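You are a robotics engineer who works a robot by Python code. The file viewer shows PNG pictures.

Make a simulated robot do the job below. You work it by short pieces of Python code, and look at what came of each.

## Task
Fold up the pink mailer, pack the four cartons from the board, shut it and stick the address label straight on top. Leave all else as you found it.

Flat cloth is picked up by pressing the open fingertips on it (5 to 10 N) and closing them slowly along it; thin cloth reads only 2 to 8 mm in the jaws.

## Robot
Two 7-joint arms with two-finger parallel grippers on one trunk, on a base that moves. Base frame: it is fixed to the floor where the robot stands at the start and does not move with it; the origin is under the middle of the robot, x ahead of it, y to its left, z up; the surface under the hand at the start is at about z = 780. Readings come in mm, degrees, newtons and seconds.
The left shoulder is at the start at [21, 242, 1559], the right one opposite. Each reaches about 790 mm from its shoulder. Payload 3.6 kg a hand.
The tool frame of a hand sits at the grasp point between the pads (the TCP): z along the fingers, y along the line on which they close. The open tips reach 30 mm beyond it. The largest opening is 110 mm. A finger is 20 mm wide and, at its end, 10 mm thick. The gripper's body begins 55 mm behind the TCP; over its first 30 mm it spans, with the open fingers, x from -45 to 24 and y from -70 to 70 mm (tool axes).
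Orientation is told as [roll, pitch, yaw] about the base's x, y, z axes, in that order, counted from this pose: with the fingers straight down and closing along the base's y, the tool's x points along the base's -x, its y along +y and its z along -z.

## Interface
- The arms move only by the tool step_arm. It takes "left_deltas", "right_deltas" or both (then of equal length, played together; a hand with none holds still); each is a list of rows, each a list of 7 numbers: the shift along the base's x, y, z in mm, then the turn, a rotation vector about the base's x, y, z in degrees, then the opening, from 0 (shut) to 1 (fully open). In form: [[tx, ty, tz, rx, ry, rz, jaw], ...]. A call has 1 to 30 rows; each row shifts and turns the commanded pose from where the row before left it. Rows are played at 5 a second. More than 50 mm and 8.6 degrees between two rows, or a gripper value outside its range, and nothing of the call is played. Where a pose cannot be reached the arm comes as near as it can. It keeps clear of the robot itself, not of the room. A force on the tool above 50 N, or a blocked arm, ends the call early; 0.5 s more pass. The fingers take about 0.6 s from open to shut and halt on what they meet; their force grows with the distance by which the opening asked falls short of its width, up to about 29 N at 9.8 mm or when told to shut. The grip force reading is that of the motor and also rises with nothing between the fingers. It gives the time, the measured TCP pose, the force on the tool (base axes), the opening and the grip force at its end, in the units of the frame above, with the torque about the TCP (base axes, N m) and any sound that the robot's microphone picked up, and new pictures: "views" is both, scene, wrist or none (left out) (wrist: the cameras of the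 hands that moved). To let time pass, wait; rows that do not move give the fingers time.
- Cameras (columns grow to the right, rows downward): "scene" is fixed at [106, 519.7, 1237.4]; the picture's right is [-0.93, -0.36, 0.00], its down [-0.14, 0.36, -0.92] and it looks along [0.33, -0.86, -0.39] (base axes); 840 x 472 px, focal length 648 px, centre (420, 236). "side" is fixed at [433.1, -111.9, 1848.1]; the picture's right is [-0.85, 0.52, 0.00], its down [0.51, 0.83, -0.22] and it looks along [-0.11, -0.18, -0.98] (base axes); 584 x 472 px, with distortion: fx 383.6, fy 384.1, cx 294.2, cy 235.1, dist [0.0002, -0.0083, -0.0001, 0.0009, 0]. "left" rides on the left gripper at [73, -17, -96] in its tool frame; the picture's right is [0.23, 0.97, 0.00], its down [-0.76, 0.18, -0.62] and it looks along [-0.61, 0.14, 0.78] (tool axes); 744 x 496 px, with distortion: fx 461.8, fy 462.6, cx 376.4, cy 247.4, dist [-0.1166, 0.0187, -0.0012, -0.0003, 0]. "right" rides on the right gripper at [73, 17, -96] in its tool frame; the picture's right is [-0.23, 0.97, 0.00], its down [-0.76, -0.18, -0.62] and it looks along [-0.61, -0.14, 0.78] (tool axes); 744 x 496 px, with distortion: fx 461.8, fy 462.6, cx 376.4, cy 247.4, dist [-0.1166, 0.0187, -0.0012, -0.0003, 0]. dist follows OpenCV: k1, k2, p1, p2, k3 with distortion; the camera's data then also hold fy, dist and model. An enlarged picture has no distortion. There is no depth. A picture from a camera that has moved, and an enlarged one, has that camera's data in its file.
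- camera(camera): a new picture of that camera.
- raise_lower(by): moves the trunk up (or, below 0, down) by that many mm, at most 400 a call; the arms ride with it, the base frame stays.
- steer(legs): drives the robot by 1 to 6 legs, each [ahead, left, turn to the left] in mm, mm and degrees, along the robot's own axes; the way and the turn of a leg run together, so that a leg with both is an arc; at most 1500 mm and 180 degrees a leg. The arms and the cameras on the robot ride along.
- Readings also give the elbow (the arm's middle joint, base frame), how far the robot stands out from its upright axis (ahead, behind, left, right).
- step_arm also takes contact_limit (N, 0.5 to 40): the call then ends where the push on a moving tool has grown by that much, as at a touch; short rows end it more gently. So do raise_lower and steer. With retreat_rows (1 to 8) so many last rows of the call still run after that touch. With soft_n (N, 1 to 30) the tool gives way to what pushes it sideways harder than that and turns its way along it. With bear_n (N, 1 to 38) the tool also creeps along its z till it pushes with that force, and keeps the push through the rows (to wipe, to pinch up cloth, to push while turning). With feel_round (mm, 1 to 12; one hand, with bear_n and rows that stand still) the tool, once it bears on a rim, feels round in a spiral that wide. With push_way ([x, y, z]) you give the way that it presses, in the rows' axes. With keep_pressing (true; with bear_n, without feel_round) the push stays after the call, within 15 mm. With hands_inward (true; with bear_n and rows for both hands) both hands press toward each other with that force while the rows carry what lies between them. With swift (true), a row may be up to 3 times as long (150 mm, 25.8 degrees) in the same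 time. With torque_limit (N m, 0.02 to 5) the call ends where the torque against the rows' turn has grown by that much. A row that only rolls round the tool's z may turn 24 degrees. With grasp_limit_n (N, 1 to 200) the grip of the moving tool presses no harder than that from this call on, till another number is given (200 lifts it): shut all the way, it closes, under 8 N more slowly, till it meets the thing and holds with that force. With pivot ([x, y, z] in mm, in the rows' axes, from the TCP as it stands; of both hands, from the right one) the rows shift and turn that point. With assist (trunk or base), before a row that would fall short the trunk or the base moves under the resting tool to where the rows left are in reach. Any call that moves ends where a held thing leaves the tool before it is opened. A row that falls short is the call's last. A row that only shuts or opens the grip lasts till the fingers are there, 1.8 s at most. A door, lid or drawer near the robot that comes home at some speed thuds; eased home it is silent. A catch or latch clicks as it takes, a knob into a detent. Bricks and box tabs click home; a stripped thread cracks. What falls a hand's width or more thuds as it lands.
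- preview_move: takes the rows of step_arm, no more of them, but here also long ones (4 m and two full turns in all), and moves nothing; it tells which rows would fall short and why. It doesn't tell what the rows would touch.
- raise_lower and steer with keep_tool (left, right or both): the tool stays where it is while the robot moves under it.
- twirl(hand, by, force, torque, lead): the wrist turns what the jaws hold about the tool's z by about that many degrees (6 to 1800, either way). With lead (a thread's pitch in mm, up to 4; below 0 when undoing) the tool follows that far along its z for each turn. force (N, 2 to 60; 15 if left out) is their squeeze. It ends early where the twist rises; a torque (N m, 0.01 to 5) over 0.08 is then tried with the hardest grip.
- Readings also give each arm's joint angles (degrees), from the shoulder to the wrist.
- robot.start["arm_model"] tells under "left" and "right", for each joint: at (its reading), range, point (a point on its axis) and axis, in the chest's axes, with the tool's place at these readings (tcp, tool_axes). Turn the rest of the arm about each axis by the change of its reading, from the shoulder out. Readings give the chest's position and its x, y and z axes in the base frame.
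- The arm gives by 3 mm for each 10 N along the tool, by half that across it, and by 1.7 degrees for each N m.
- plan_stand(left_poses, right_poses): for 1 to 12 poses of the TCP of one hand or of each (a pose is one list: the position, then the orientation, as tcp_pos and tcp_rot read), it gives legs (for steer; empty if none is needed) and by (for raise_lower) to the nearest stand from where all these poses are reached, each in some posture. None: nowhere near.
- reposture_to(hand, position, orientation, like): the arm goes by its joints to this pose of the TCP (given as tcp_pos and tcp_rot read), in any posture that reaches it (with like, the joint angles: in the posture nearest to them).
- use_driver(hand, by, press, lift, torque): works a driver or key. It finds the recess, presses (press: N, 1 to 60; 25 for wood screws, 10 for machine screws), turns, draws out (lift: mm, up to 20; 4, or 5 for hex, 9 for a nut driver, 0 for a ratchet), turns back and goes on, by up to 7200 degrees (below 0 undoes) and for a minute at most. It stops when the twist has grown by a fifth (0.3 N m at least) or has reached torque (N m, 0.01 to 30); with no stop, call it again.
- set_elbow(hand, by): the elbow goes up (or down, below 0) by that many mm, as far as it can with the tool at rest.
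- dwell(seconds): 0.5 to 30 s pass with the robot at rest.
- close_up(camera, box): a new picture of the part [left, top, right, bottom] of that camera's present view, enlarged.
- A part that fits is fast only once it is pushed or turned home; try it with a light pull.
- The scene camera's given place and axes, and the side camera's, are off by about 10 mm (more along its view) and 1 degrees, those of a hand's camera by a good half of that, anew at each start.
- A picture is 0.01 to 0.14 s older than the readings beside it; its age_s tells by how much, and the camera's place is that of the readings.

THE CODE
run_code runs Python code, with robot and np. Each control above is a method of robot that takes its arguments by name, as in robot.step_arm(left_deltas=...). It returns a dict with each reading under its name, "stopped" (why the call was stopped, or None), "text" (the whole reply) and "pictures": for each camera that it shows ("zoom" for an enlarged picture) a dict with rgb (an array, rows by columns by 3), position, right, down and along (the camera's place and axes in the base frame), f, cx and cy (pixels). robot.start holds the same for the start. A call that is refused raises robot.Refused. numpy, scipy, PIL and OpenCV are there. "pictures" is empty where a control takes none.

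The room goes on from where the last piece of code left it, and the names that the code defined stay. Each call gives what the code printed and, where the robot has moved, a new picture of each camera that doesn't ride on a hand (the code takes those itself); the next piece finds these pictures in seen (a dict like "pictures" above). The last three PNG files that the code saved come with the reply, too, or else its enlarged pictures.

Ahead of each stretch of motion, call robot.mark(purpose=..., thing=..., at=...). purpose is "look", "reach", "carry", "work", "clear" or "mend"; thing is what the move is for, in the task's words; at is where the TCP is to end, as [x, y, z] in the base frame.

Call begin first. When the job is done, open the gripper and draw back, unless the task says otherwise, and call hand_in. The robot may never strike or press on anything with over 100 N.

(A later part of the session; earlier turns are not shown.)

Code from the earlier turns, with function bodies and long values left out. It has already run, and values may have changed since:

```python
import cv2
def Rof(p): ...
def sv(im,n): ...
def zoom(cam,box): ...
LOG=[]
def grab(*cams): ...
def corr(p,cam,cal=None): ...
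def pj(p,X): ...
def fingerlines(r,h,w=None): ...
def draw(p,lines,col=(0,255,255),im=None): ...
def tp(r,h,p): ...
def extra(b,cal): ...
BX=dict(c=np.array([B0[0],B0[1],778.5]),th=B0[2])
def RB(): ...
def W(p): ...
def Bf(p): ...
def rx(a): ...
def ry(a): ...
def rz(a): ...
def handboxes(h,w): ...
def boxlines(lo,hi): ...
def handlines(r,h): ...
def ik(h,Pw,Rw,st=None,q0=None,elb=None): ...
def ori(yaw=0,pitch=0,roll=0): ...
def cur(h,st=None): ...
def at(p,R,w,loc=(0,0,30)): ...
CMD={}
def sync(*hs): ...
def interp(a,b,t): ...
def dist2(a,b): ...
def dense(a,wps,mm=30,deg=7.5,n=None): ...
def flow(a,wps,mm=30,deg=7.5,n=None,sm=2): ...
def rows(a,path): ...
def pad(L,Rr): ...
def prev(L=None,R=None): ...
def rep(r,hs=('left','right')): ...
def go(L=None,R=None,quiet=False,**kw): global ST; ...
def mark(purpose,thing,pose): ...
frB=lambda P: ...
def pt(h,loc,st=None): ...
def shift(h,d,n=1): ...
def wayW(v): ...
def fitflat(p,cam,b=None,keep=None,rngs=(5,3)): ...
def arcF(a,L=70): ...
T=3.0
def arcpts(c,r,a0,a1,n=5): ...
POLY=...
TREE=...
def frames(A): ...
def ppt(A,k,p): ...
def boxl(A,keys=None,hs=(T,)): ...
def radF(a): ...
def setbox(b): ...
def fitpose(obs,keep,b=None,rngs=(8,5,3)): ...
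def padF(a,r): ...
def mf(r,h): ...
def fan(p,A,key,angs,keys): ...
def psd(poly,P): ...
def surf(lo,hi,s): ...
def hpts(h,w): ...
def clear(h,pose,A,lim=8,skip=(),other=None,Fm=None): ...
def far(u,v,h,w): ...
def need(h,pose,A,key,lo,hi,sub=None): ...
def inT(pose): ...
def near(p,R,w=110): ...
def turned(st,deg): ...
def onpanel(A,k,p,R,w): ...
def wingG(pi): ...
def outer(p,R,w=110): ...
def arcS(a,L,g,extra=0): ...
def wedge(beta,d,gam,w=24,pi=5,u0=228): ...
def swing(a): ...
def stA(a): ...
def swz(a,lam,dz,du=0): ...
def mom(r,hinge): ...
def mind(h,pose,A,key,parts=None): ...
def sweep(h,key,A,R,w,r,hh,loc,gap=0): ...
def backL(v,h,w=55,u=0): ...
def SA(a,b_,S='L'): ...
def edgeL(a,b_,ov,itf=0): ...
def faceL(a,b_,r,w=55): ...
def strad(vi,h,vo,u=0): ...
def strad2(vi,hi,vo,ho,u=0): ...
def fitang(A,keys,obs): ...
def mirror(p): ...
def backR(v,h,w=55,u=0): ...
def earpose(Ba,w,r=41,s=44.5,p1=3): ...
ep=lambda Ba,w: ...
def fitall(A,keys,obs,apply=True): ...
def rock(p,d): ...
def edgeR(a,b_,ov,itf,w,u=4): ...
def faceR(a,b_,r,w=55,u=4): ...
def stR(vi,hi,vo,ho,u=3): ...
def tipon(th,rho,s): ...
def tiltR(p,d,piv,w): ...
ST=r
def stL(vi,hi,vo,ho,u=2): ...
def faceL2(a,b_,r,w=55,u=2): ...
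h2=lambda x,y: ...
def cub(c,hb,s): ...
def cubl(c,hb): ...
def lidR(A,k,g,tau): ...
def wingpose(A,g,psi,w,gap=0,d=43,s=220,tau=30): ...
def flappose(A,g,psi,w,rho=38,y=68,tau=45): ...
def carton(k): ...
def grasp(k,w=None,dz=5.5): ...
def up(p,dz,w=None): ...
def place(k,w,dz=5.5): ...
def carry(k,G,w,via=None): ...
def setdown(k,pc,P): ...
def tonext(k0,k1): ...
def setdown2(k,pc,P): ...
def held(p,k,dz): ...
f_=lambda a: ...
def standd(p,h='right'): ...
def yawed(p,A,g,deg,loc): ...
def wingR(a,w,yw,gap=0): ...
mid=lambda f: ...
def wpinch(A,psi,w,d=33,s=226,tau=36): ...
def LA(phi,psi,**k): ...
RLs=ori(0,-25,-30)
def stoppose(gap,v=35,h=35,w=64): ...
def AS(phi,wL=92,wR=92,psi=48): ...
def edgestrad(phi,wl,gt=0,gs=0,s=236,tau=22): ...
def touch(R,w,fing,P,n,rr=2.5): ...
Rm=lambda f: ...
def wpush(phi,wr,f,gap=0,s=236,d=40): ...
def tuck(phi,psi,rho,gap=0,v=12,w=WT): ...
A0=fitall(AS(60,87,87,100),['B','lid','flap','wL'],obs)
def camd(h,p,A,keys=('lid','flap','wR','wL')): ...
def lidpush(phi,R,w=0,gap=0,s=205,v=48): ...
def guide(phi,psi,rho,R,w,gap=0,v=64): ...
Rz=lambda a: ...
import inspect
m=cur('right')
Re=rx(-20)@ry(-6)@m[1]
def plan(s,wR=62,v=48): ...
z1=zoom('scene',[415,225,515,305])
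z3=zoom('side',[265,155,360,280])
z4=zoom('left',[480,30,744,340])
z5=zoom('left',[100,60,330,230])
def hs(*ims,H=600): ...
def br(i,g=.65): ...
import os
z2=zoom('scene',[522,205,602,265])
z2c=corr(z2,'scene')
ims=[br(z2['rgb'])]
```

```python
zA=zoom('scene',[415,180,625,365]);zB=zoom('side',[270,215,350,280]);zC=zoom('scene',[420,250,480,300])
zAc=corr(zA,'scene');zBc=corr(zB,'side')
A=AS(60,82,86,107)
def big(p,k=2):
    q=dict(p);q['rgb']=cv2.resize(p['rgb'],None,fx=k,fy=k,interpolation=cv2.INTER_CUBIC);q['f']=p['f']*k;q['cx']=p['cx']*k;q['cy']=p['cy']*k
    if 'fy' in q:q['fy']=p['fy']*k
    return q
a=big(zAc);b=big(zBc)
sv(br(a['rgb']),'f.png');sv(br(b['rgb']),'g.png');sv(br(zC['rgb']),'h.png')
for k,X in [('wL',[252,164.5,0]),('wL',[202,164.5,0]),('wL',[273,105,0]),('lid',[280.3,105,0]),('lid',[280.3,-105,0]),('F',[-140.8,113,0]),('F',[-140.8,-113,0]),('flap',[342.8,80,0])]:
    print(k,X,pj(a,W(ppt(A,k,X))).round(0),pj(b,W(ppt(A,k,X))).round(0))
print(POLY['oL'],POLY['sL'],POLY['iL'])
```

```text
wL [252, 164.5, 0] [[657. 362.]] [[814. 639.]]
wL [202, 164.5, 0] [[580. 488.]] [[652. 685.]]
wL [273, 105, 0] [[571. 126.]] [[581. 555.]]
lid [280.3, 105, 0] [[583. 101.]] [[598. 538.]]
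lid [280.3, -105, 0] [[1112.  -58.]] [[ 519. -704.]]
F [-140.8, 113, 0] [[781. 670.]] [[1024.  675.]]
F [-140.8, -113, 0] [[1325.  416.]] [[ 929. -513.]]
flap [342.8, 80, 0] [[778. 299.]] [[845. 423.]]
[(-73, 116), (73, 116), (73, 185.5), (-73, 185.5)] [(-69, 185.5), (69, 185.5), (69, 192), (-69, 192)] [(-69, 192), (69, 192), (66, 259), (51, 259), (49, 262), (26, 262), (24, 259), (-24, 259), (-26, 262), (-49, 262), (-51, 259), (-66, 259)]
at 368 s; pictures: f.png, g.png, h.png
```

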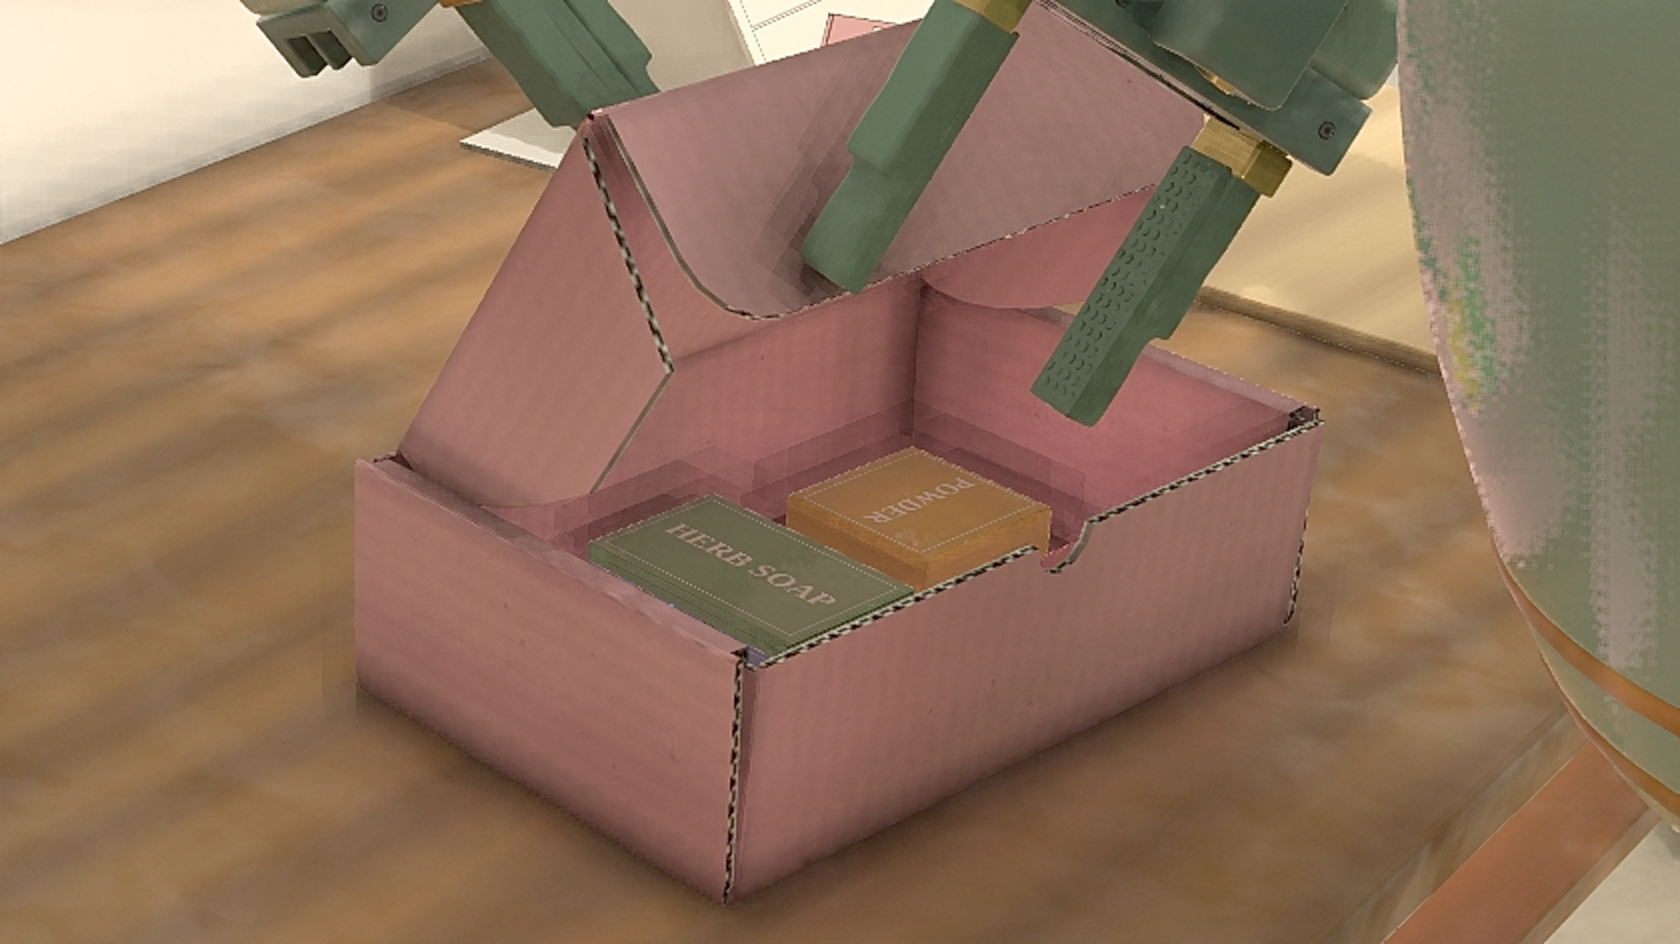

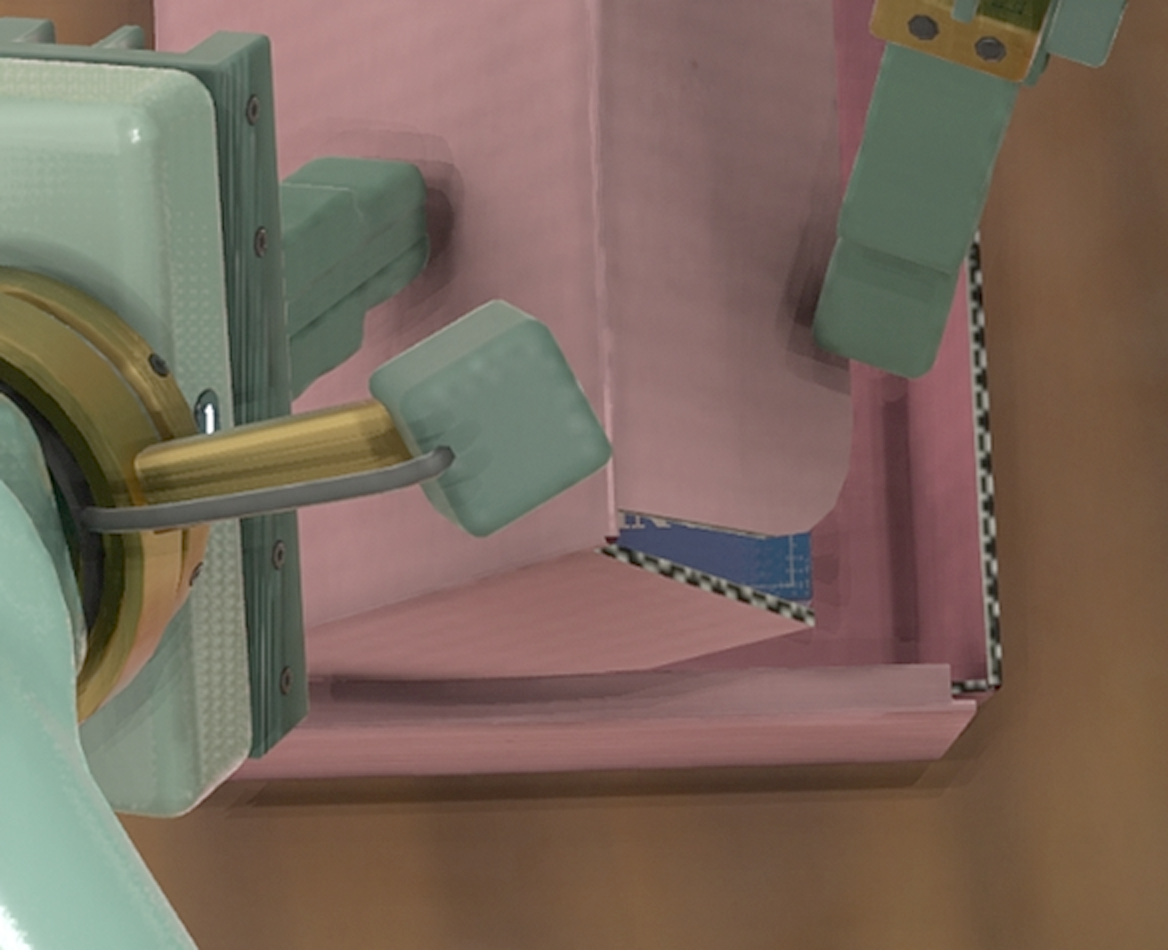

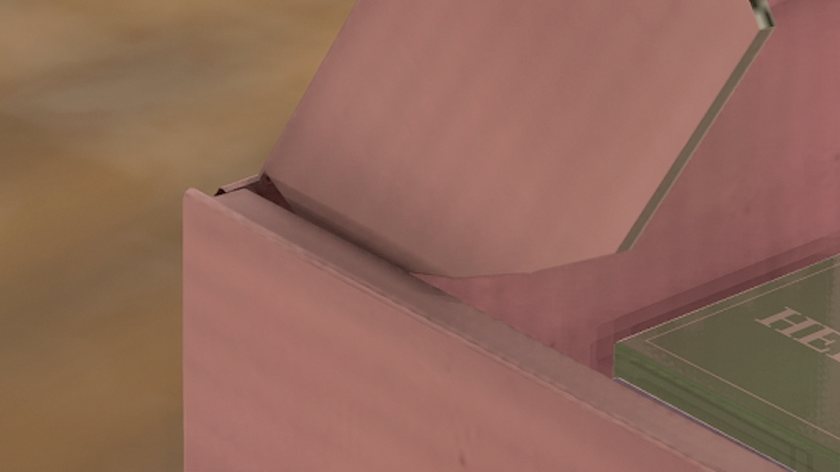

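```python
obs=[(a,'wL',[252,164.5,0],(667,374)),(a,'wL',[202,164.5,0],(590,493)),(a,'wL',[273,105,0],(583,137)),(a,'lid',[280.3,105,0],(592,113)),
(b,'wL',[252,164.5,0],(815,626)),(b,'wL',[273,105,0],(600,551)),(b,'lid',[280.3,105,0],(612,537)),
(a,'F',[-140.8,113,0],(757,671)),(a,'F',[-140.8,-113,0],(1324,423)),(b,'F',[-140.8,113,0],(1001,687)),
(a,'oL',[73,185.5,0],(356,462)),(a,'oL',[-73,185.5,0],(736,658)),(a,'oL',[-73,116,0],(722,903)),(a,'oL',[73,116,0],(356,682)),(b,'oL',[-73,185.5,0],(976,707)),(b,'oL',[-73,116,0],(942,757)),
(a,'flap',[342.8,80,0],(783,316)),(b,'flap',[342.8,80,0],(852,425))]
A1=fitall(A,['B','lid','wL','F','flap','oL'],obs,apply=False);print('phi',180-A1['B']-A1['lid'])
print(TREE)
```

```text
shift [-0.8 -0.7  0. ] turn -1.54 {'B': np.float64(91.5), 'lid': np.float64(30.4), 'wL': np.float64(85.1), 'F': np.float64(85.8), 'flap': np.float64(107.0), 'oL': np.float64(90.2)} res mm [ 0.3  0.  -0.2  0.2 -0.9  0.   0.  -0.2  0.4 -0.  -0.7  0.3  0.4 -0.2  1.5 -1.8  0.8 -1.4 -0.4 -0.6  0.2 -0.4  0.2  1.   0.4  0.9 -0.1  0.3 -0.3
  0.1 -1.4  0.7 -0.4  0.1  0.4  0.9]
phi 58.13861449444566
{'F': ('floor', (-71, 0), (0, 1, 0)), 'B': ('floor', (71, 0), (0, -1, 0)), 'lid': ('B', (140.5, 0), (0, -1, 0)), 'flap': ('lid', (280.3, 0), (0, -1, 0)), 'eFL': ('F', (0, 112.8), (1, 0, 0)), 'eBL': ('B', (0, 112.8), (1, 0, 0)), 'oL': ('floor', (0, 116), (1, 0, 0)), 'sL': ('oL', (0, 185.5), (1, 0, 0)), 'iL': ('sL', (0, 192), (1, 0, 0)), 'wL': ('lid', (0, 105), (1, 0, 0)), 'eFR': ('F', (0, -112.8), (-1, 0, 0)), 'eBR': ('B', (0, -112.8), (-1, 0, 0)), 'oR': ('floor', (0, -116), (-1, 0, 0)), 'sR': ('oR', (0, -185.5), (-1, 0, 0)), 'iR': ('sR', (0, -192), (-1, 0, 0)), 'wR': ('lid', (0, -105), (-1, 0, 0))}
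at 368 s; pictures: none, as the robot has not moved
```

```python
for r in LOG[-14:]:
    o=[r['time_s'],(r['stopped'] or '')[:34]]
    for h in('left','right'):
        p,R,w=cur(h,r);o+=[h[0],(p+30*R[:,2]).round(0),round(w),(RB().T@np.array(r[h+'_ft_force'])).round(1)]
    print(*o)
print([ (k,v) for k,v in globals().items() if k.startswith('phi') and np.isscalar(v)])
zD=zoom('scene',[525,222,575,255]);sv(br(zD['rgb'],.55),'i.png')
zE=zoom('side',[280,160,330,200]);sv(br(zE['rgb'],.55),'j.png')
```

```text
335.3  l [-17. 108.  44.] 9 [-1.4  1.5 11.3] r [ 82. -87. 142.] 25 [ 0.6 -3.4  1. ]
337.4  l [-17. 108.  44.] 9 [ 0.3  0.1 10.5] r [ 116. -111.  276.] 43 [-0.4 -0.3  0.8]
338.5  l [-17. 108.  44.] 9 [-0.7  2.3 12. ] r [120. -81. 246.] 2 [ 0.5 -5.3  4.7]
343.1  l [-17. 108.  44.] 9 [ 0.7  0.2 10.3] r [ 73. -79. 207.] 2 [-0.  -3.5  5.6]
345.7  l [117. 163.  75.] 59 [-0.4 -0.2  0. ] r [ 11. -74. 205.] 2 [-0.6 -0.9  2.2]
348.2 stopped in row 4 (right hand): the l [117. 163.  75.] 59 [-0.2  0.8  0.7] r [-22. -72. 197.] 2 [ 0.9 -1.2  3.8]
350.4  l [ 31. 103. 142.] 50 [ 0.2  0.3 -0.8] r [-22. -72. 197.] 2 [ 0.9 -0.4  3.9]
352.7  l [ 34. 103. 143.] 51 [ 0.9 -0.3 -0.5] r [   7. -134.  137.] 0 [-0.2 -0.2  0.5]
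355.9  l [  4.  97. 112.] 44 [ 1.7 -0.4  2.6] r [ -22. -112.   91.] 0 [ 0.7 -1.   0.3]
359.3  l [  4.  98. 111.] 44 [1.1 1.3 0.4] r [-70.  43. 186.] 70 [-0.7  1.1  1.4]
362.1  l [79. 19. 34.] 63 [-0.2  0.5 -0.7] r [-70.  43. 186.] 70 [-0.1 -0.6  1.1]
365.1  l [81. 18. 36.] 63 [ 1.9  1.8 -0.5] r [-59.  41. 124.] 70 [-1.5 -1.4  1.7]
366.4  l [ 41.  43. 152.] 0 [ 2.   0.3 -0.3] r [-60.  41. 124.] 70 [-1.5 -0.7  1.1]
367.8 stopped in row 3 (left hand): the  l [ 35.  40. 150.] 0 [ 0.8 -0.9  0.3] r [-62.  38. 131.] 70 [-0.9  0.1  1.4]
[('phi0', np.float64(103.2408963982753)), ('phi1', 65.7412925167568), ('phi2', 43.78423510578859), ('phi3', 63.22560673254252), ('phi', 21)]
at 368 s; pictures: i.png, j.png
```

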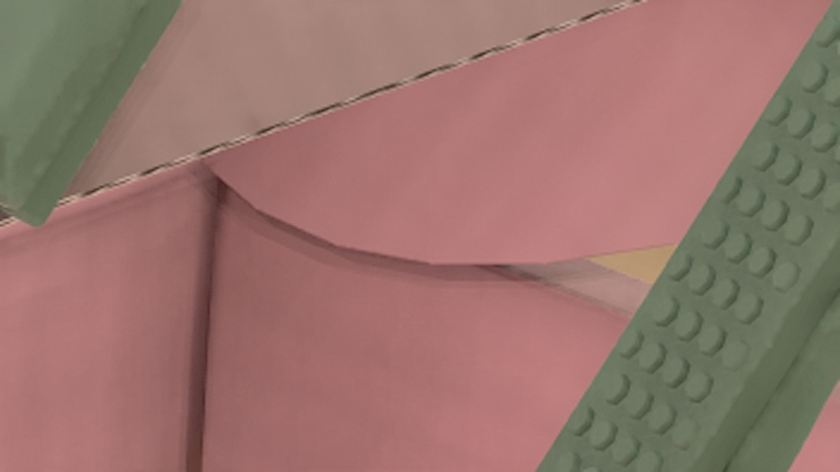

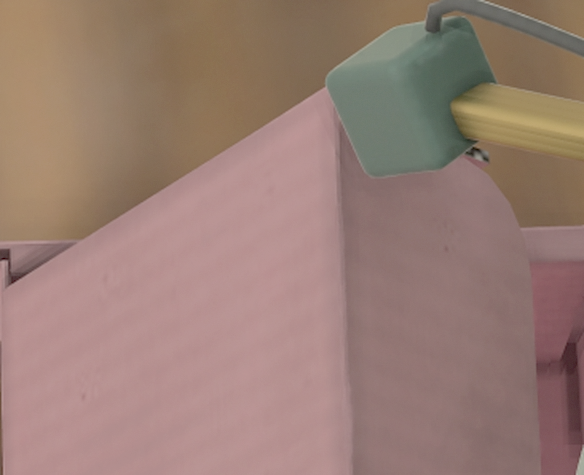

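```python
c=corr(zE,'side');d=corr(zD,'scene')
obs2=obs+[(c,'wR',[252,-164.5,1.5],(486,158)),(c,'lid',[280.3,-105,0],(328,88))]
Aold=dict(A0);BXold=dict(BX)
A1=fitall(A,['B','lid','wL','F','flap','wR'],obs2,apply=True);phi4=180-A1['B']-A1['lid'];print('phi',phi4)
A0=A1
mr=cur('right');ml=cur('left')
print(clear('right',mr,A0,lim=12),camd('right',mr,A0));print(clear('left',ml,A0,lim=12))
for dphi in (0,2,4): print(dphi,camd('right',mr,AS(phi4-dphi,85,86,A0['flap'])),camd('right',m,AS(phi4-dphi+3,85,86,A0['flap'])))
ps=grab('scene','side','right');
im=draw(d,boxl(A0,['wR'],(T,)),im=br(d['rgb'],.55).copy());im=draw(d,boxl(A0,['sR'],(0,)),(255,255,0),im);im=draw(d,boxl(A0,['iR'],(0,)),(255,255,255),im)
sv(im,'k.png')
zF=zoom('scene',[520,130,640,230]);sv(br(zF['rgb']),'l.png');sv(br(ps[2]['rgb']),'m.png')
```

```text
shift [-0.3 -0.5  0. ] turn -1.21 {'B': np.float64(91.1), 'lid': np.float64(30.8), 'wL': np.float64(85.2), 'F': np.float64(85.6), 'flap': np.float64(106.7), 'wR': np.float64(85.8)} res mm [ 0.3  0.1 -0.4  0.2 -1.1  0.1 -0.2 -0.1  0.1 -0.2 -0.8  0.4  0.2 -0.1  2.  -1.7  0.2 -1.8 -0.1 -1.  -0.4 -0.2  0.3  1.   0.7  0.8 -0.5  0.5 -0.2
  0.1 -1.3  0.4 -0.3 -0.1  0.3  0.8  0.2 -0.   0.8 -1.1]
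phi 58.03205692865004
[(-0.6, 'tipm', 'flap'), (6.6, 'cam', 'flap'), (6.7, 'cam', 'lid')] 15.6
[(2.2, 'tipp', 'lid'), (5.0, 'tipm', 'lid')]
0 15.6 0.0
2 15.0 0.0
4 16.2 0.0
at 368 s; pictures: k.png, l.png, m.png
```

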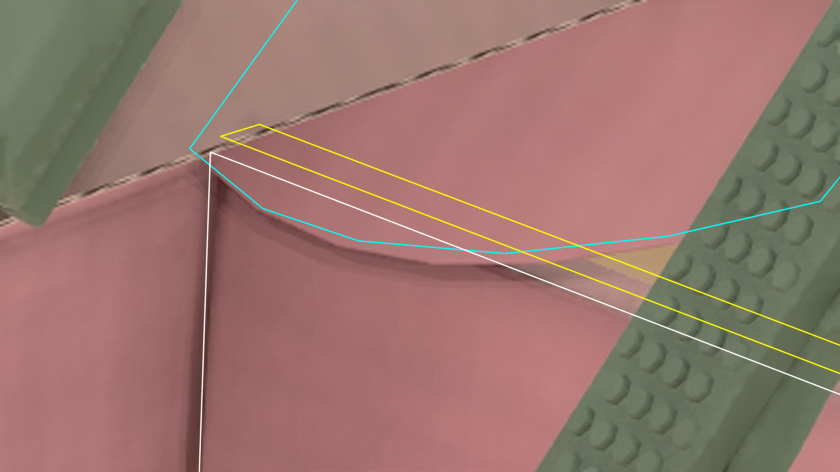

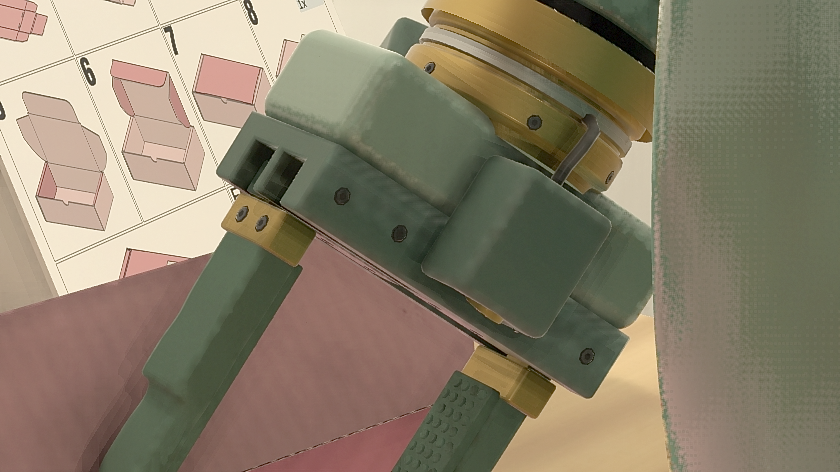

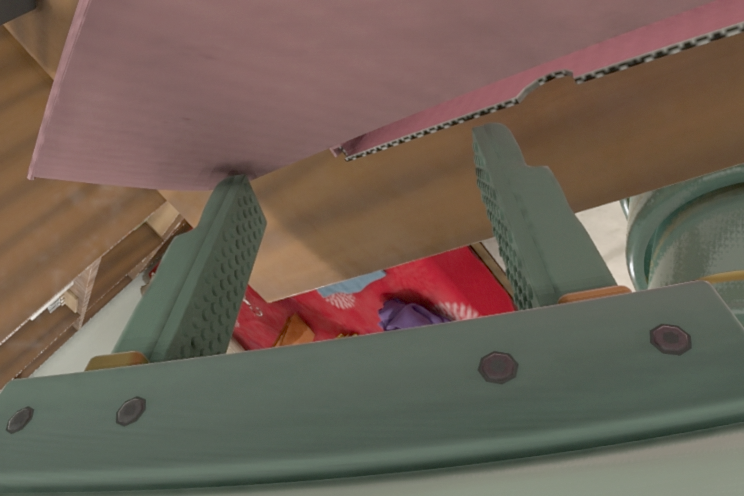

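```python
sync('left','right');m1=cur('right')
def both(phi,psi,rho,t): return lidpush(phi,RLs,0,0,230,48),guide(phi,psi,rho,interp(m1,(m1[0],Re,70),t)[1],70)
print(guide(phi4,A0['flap'],55,m1[1],70)[0]-m1[0], lidpush(phi4,RLs,0,0,230,48)[0]-cur('left')[0])
a1,b1=both(55,106,52,.3)
mark('work','pink mailer lid',a1)
r=go(dense(CMD['left'],[a1],n=4),dense(CMD['right'],[b1],n=4),contact_limit=12)
z=zoom('scene',[415,180,625,365]);sv(br(z['rgb']),'n.png')
```

```text
[-1.78  0.63 -3.01] [-3.06 -2.96 -1.98]
t 369.1 stopped: None
  left tcp [ 39.99  52.64 169.6 ] tip [ 27.36  39.1  146.  ] z [-0.42 -0.45 -0.79] w 0.0 grip 23.1 F [1.44 2.32 1.1 ] cmd-meas [ 0.04 -0.08 -0.48] q [48.7, 44.5, -59.3, 100.9, 125.9, -98.3, 78.5]
  right tcp [-73.03  22.55 150.8 ] tip [-67.87  37.18 125.12] z [ 0.17  0.49 -0.86] w 70.1 grip 0.1 F [-2.11  0.06  1.3 ] cmd-meas [ 1.51 -0.31  0.26] q [67.9, 12.0, -102.2, 116.5, 62.0, -70.0, -35.7]
  > left joints allow a turn about the tool's z of: [290.0, -100.0]
  > right joints allow a turn about the tool's z of: [240.0, -220.0]
  > stops so far: 1, the hardest at 60 N
at 369 s; pictures: scene, side, n.png
```

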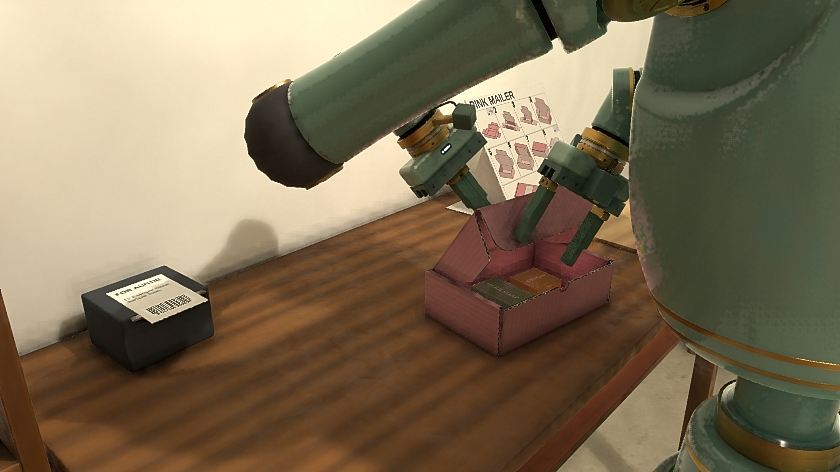

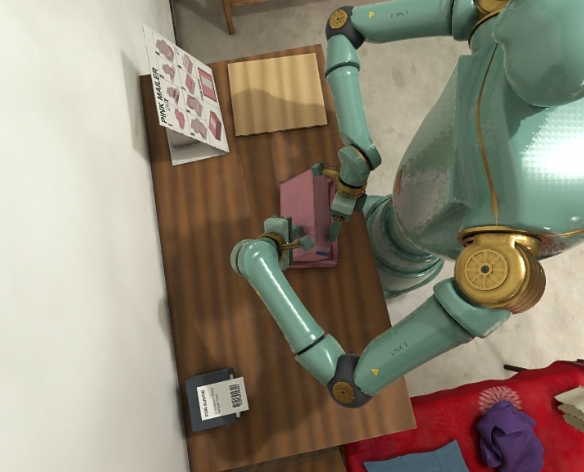

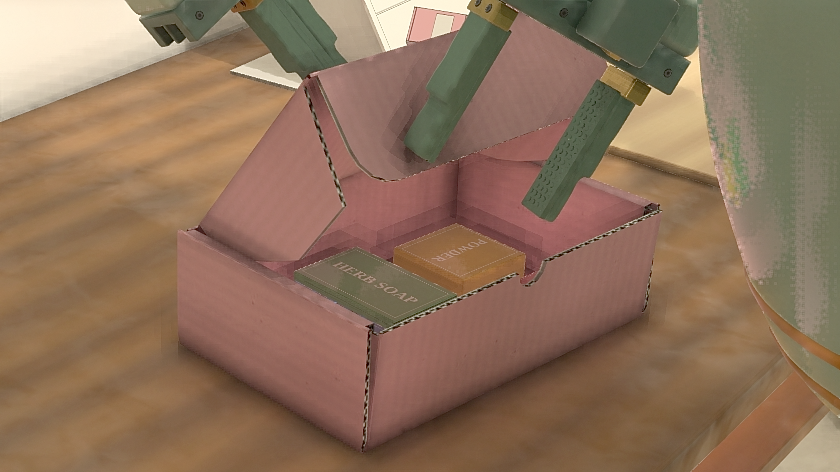

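```python
zc=corr(z,'scene')
A2=fitang(A0,['lid','flap','wL'],[(zc,'lid',[280.3,105,0],(311,76)),(zc,'wL',[252,164.5,0],(344,207)),(zc,'flap',[342.8,80,0],(392,179))]);print(180-A2['B']-A2['lid'])
SC2=[(50,104.5,48,.65),(45,104,45,1),(41,104,44,1),(37,104,44,1),(33,104,43,1),(30,104,42,1)]
P=[both(*s) for s in SC2];Lp=[p[0] for p in P];Rp=[p[1] for p in P]
print(prev(Lp,Rp))
mark('work','pink mailer lid',Lp[-1])
r=go(Lp,Rp,contact_limit=12)
z=zoom('scene',[415,180,625,365]);sv(br(z['rgb']),'n.png');zs=zoom('side',[265,155,365,280]);sv(br(zs['rgb']),'o.png');p=grab('right')[0];sv(br(p['rgb']),'p.png')
```

```text
{'lid': np.float64(35.6), 'flap': np.float64(110.2), 'wL': np.float64(87.4)} [-2.2 -2.2 -0.1 -0.2  1.3  3.1]
53.28131504857031
every row is in reach
t 371.4 stopped: None
  left tcp [ 11.48  52.39 142.9 ] tip [ -1.07  38.71 119.34] z [-0.42 -0.46 -0.79] w 0.0 grip 22.8 F [ 3.04 -0.69  0.9 ] cmd-meas [-0.38  0.37 -0.28] q [43.4, 45.5, -59.6, 104.5, 120.3, -93.6, 77.0]
  right tcp [-94.34  22.38 108.6 ] tip [-87.86  33.41  81.47] z [ 0.22  0.37 -0.9 ] w 70.2 grip 0.3 F [-3.62  1.51  2.1 ] cmd-meas [ 1.11 -0.48  0.18] q [65.1, 6.9, -108.2, 113.8, 57.8, -78.5, -28.2]
  > left joints allow a turn about the tool's z of: [280.0, -100.0]
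  > right joints allow a turn about the tool's z of: [210.0, -190.0]
  > stops so far: 1, the hardest at 60 N
at 371 s; pictures: scene, side, n.png, o.png, p.png
```

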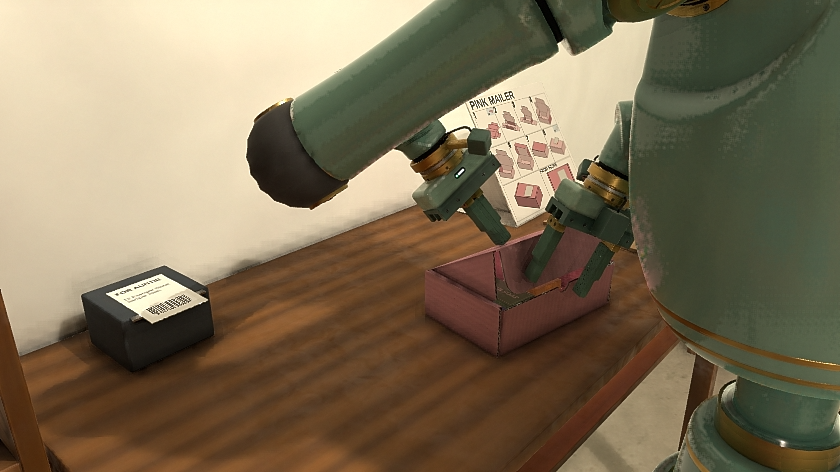

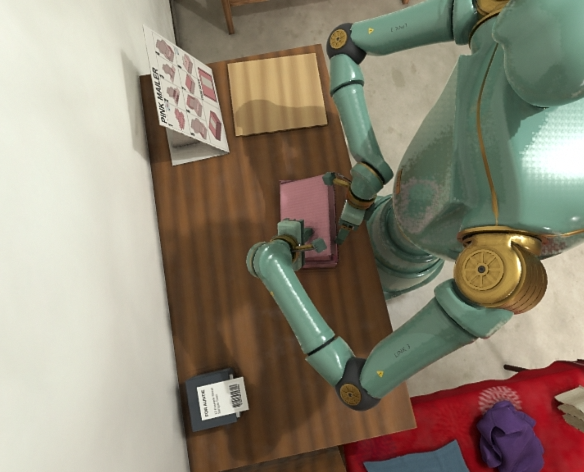

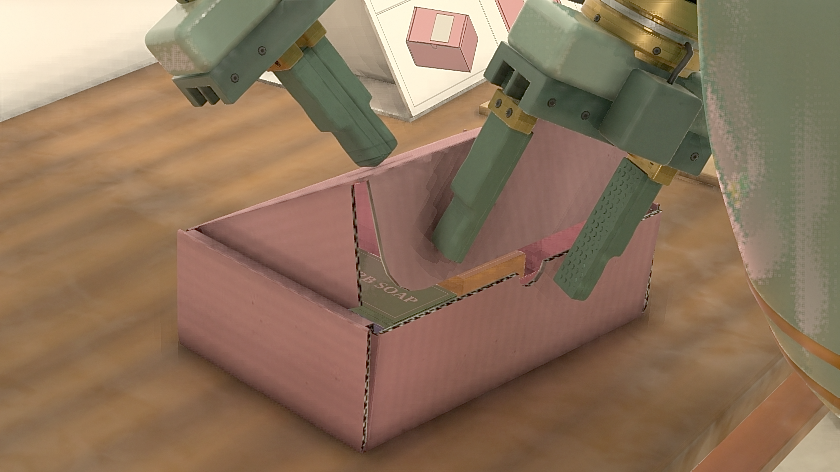

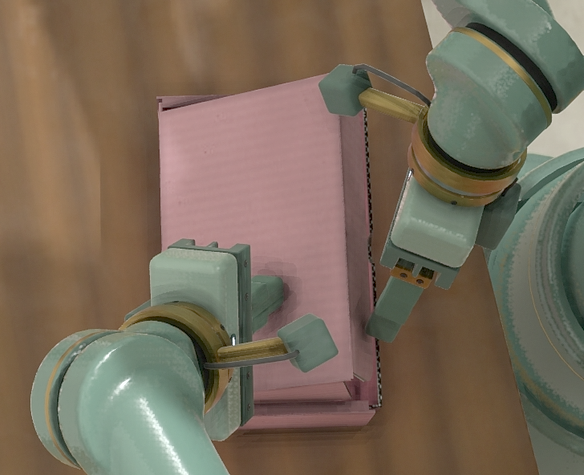

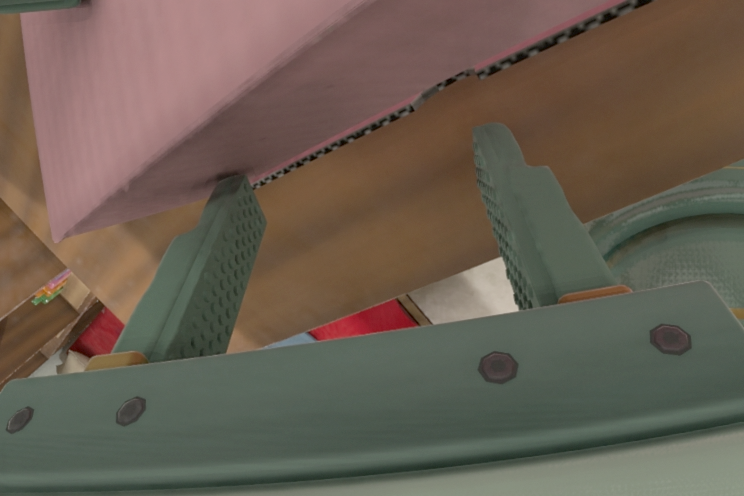

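```python
zc=corr(z,'scene');zsc=corr(zs,'side')
A2=fitang(A0,['lid','flap','wL'],[(zc,'lid',[280.3,105,0],(363,181)),(zc,'wL',[252,164.5,0],(359,305)),(zc,'flap',[342.8,80,0],(411,289)),(zsc,'lid',[280.3,105,0],(353,379))]);phi5=180-A2['B']-A2['lid'];print(phi5)
print('flap tip',ppt(A2,'flap',[342.8,0,0]),'wall top inner',ppt(A2,'F',[-140.8,0,3]))
print(clear('right',cur('right'),A2,lim=12))
sv(draw(zc,boxl(A2,['flap','F','lid'],(0,)),im=br(z['rgb']).copy()),'n.png')
for s in [(26,103,40,1),(22,102,37,1),(19,100,33,1)]:
    a_,b_=both(*s);A=AS(s[0]-1.7,88,88,s[1]+2);print(s,b_[0].round(0),clear('right',b_,A,lim=9,other=a_),ppt(A,'flap',[342.8,0,0]).round(0))
```

```text
{'lid': np.float64(59.6), 'flap': np.float64(108.8), 'wL': np.float64(89.3)} [-1.4 -1.7  0.9  2.5 -0.1  0.4 -0.6 -0.6]
29.298469116575383
flap tip [-65.19   0.    78.23] wall top inner [-74.89   0.    71.21]
[(3.1, 'tipm', 'flap'), (10.9, 'finm', 'flap')]
(26, 103, 40, 1) [-95.  22. 101.] [(0.1, 'tipm', 'flap'), (7.3, 'finm', 'flap')] [-69.   0.  67.]
(22, 102, 37, 1) [-97.  22.  95.] [(0.0, 'tipm', 'flap'), (5.9, 'finm', 'flap'), (8.7, 'finm', 'lid')] [-70.   0.  58.]
(19, 100, 33, 1) [-98.  22.  92.] [(-0.1, 'tipm', 'flap'), (5.3, 'finm', 'flap'), (6.8, 'finm', 'lid'), (8.3, 'tipm', 'F')] [-71.   0.  50.]
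at 371 s; pictures: n.png
```

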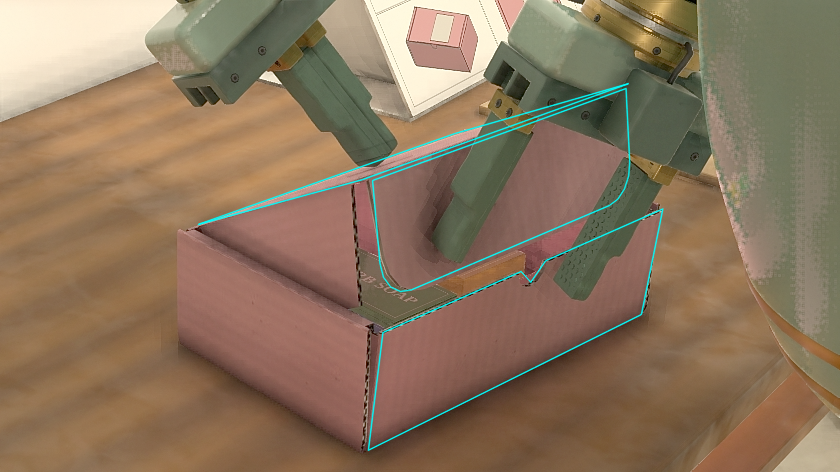

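```python
P=[both(*s) for s in [(26,103,40,1),(22,102,37,1),(19,100,33,1)]];Lp=[p[0] for p in P];Rp=[p[1] for p in P]
mark('work','pink mailer lid',Lp[-1])
r=go(Lp,Rp,contact_limit=10)
z=zoom('scene',[415,180,625,365]);sv(br(z['rgb']),'n.png');zs=zoom('side',[265,155,365,280]);sv(br(zs['rgb']),'o.png')
```

```text
t 372.7 stopped: None
  left tcp [ -2.85  53.9  131.9 ] tip [-15.31  40.1  108.36] z [-0.42 -0.46 -0.78] w 0.0 grip 22.1 F [ 4.   -1.98  5.6 ] cmd-meas [-1.63  0.66 -1.43] q [40.8, 46.4, -59.7, 106.6, 117.6, -91.1, 76.4]
  right tcp [-99.21  21.44  90.6 ] tip [-92.84  32.38  63.4 ] z [ 0.21  0.36 -0.91] w 69.6 grip 0.1 F [-2.8   1.28 -2.7 ] cmd-meas [1.08 0.23 0.96] q [63.0, 6.9, -109.7, 111.8, 55.1, -76.8, -29.1]
  > left joints allow a turn about the tool's z of: [280.0, -100.0]
  > right joints allow a turn about the tool's z of: [210.0, -190.0]
  > stops so far: 1, the hardest at 60 N
at 373 s; pictures: scene, side, n.png, o.png
```

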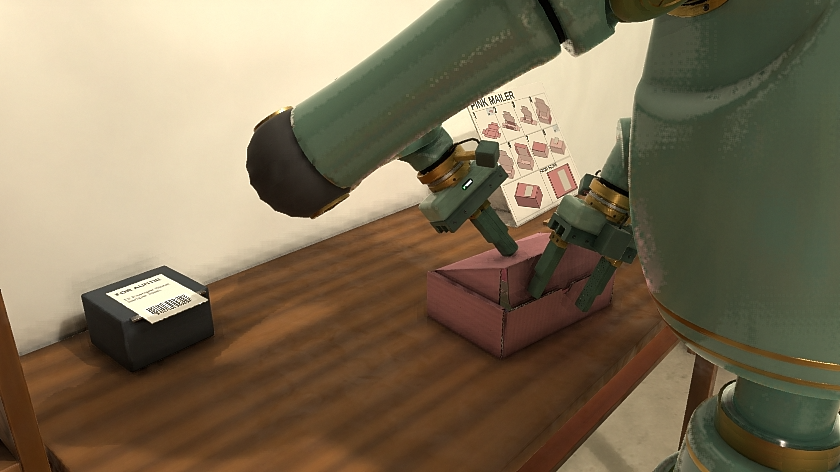

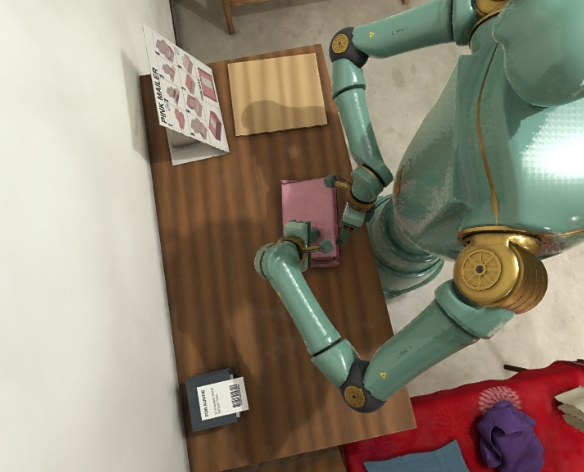

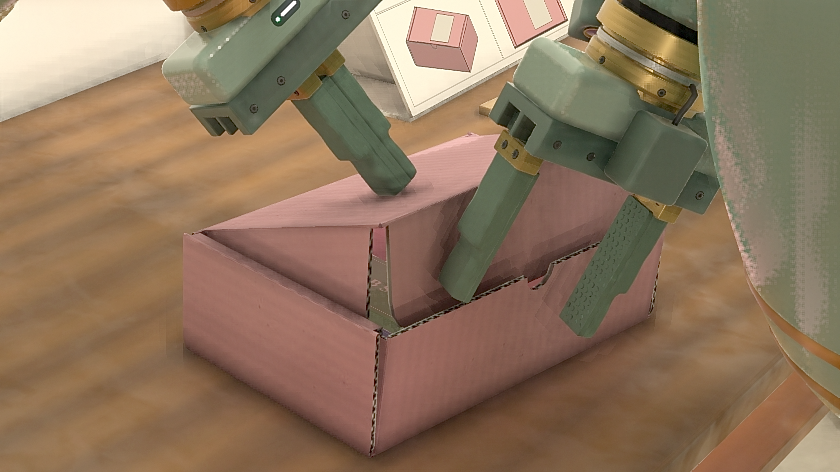

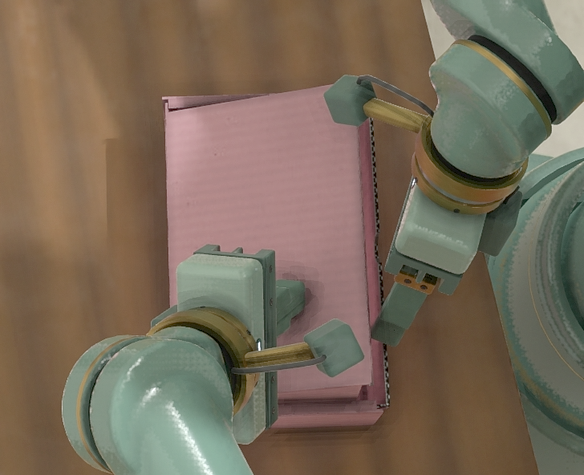

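```python
zc=corr(z,'scene');zsc=corr(zs,'side')
obs=[(zc,'oL',[73,185.5,0],(183,234)),(zc,'oL',[-73,185.5,0],(375,332)),(zc,'oL',[-73,116,0],(368,454)),(zc,'oL',[73,116,0],(183,345)),(zc,'lid',[280.3,105,0],(380,225)),(zc,'F',[-140.8,113,0],(386,338)),
(zsc,'oR',[73,-185.5,0],(163,97)),(zsc,'oL',[-73,185.5,0],(383,410)),(zsc,'F',[-140.8,113,0],(389,404)),(zsc,'lid',[280.3,105,0],(370,384))]
A0=fitall(A2,['lid','F'],obs);phi6=180-A0['B']-A0['lid'];print(phi6)
sync('left','right');mr=cur('right');ml=cur('left')
tipl=ml[0]+30*ml[1][:,2];Rl,t=frames(A0)['lid'];print('tip on lid',(tipl-t)@Rl, lidpush(phi6,RLs,0,0,230,48)[0]-ml[0])
Rp=flow(CMD['right'],[(mr[0]+[-14,-2,6],mr[1],70),(mr[0]+[-18,-30,50],mr[1],70),(mr[0]+[0,-110,110],mr[1],70)],mm=30)
for p in Rp: print(p[0].round(0),clear('right',p,A0,lim=12,other=ml)[:3])
print(prev(None,Rp))
```

```text
shift [-5.   0.1  0. ] turn -0.18 {'lid': np.float64(68.3), 'F': np.float64(85.5)} res mm [-0.1 -0.3  0.   1.4  0.3  1.7 -0.3 -0.  -0.  -0.   1.5 -1.  -0.5 -1.2 -0.9  1.6 -0.3  1.1  0.5 -0.7]
20.57401405963803
tip on lid [228.6   39.95  -5.35] [-4.28  0.48  0.25]
[-104.   10.  110.] [(11.0, 'tipm', 'flap')]
[-109.   -5.  130.] []
[-108.  -24.  149.] []
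[-104.  -45.  167.] []
[-99. -67. 184.] []
[-94. -89. 201.] []
right hand would fall short: row 2, 3 (row 2: the arm would meet the robot's body; short by 25.0 mm and 0.0 degrees; another posture of the arm reaches the last pose; with assist the robot looks for a place from which the rows are in reach)
at 373 s; pictures: scene, side
```

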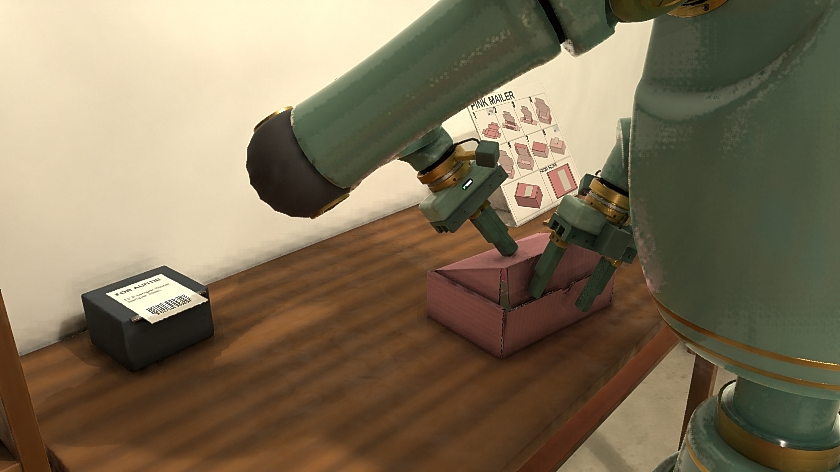

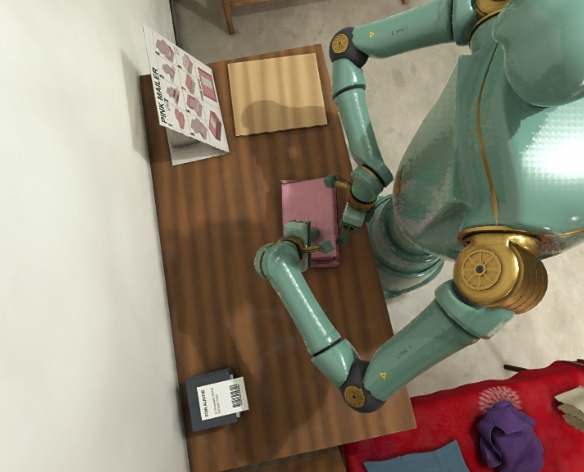

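```python
for wp in ([[-7,-8,3],[-9,-70,20],[10,-160,100]],[[-8,-14,2],[-12,-90,14],[0,-170,90]],[[-6,-12,5],[-8,-60,30],[20,-140,110]]):
    Rp=flow(CMD['right'],[(mr[0]+w_,mr[1],70) for w_ in wp],mm=30,sm=1)
    print([ (clear('right',p,A0,lim=12,other=ml) or [''])[0] for p in Rp]);print(prev(None,Rp))
```

```text
[(6.6, 'tipm', 'flap'), (9.0, 'tipm', 'flap'), (8.1, 'tipm', 'flap'), (8.2, 'tipm', 'flap'), '', '', '']
every row is in reach
[(7.6, 'tipm', 'flap'), (11.0, 'tipm', 'flap'), (11.8, 'tipm', 'flap'), (10.7, 'tipm', 'flap'), '', '', '']
every row is in reach
[(6.0, 'tipm', 'flap'), (8.0, 'tipm', 'flap'), (6.1, 'tipm', 'flap'), '', '', '', '']
every row is in reach
at 373 s; pictures: scene, side
```

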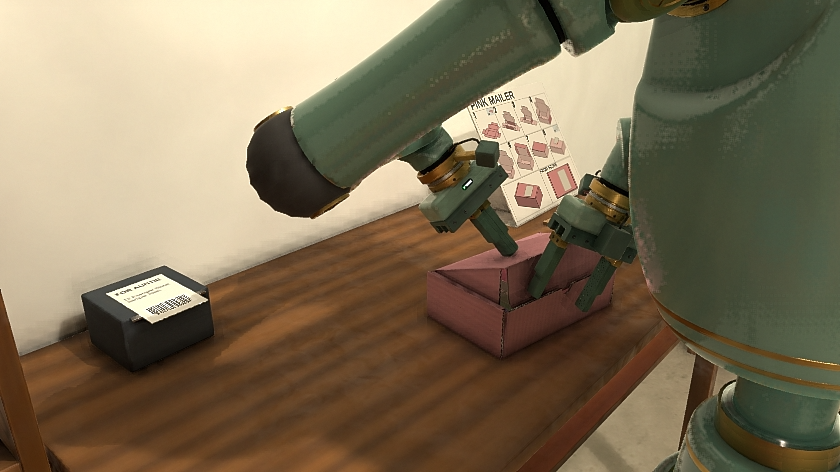

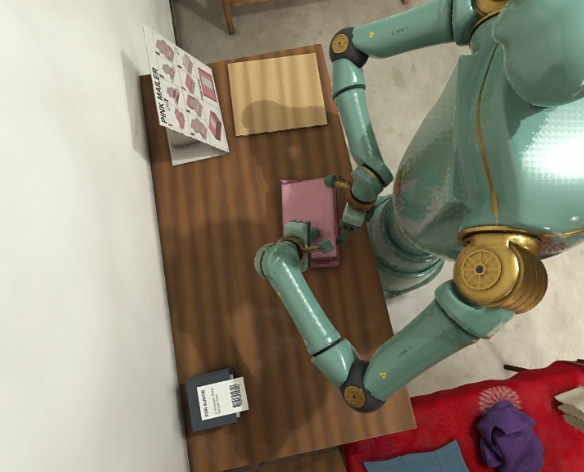

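```python
Rp=flow(CMD['right'],[(mr[0]+w_,mr[1],70) for w_ in [[-8,-14,2],[-12,-90,14],[0,-170,90]]],mm=30,sm=1)
mark('clear','pink mailer tuck flap',Rp[-1]);r=go(None,Rp,quiet=True);print(r['stopped'])
Lp=[lidpush(f,RLs,0,0,226,48) for f in (17,13,9,5,2,-1,-3)]
print([p[0].round(0) for p in Lp],CMD['left'][0])
mark('work','pink mailer lid',Lp[-1])
r=go(Lp,None,contact_limit=12)
z=zoom('scene',[415,200,625,365]);sv(br(z['rgb']),'n.png');zs=zoom('side',[265,155,365,280]);sv(br(zs['rgb']),'o.png')
```

```text
None
[array([ -3.,  55., 127.]), array([ -7.,  55., 122.]), array([ -9.,  55., 116.]), array([-10.,  56., 110.]), array([-11.,  56., 106.]), array([-11.,  56., 102.]), array([-11.,  56.,  99.])] [  1.98  53.78 131.9 ]
t 376.4 stopped: None
  left tcp [-13.55  56.52  99.3 ] tip [-26.35  43.02  75.77] z [-0.43 -0.45 -0.78] w 0.0 grip 22.8 F [ 1.69 -1.34  8.9 ] cmd-meas [ 2.43 -0.97 -0.71] q [37.0, 45.6, -60.6, 104.5, 113.9, -88.6, 72.7]
  right tcp [ -94.79 -148.28  181.5 ] tip [ -88.36 -137.33  154.32] z [ 0.21  0.37 -0.91] w 69.9 grip 0.1 F [-0.45 -0.03  0.4 ] cmd-meas [ 0.5  -0.69 -0.9 ] q [80.1, 41.7, -110.4, 140.3, 63.1, -70.3, -40.4]
  > left joints allow a turn about the tool's z of: [260.0, -100.0]
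  > stops so far: 1, the hardest at 60 N
at 376 s; pictures: scene, side, n.png, o.png
```

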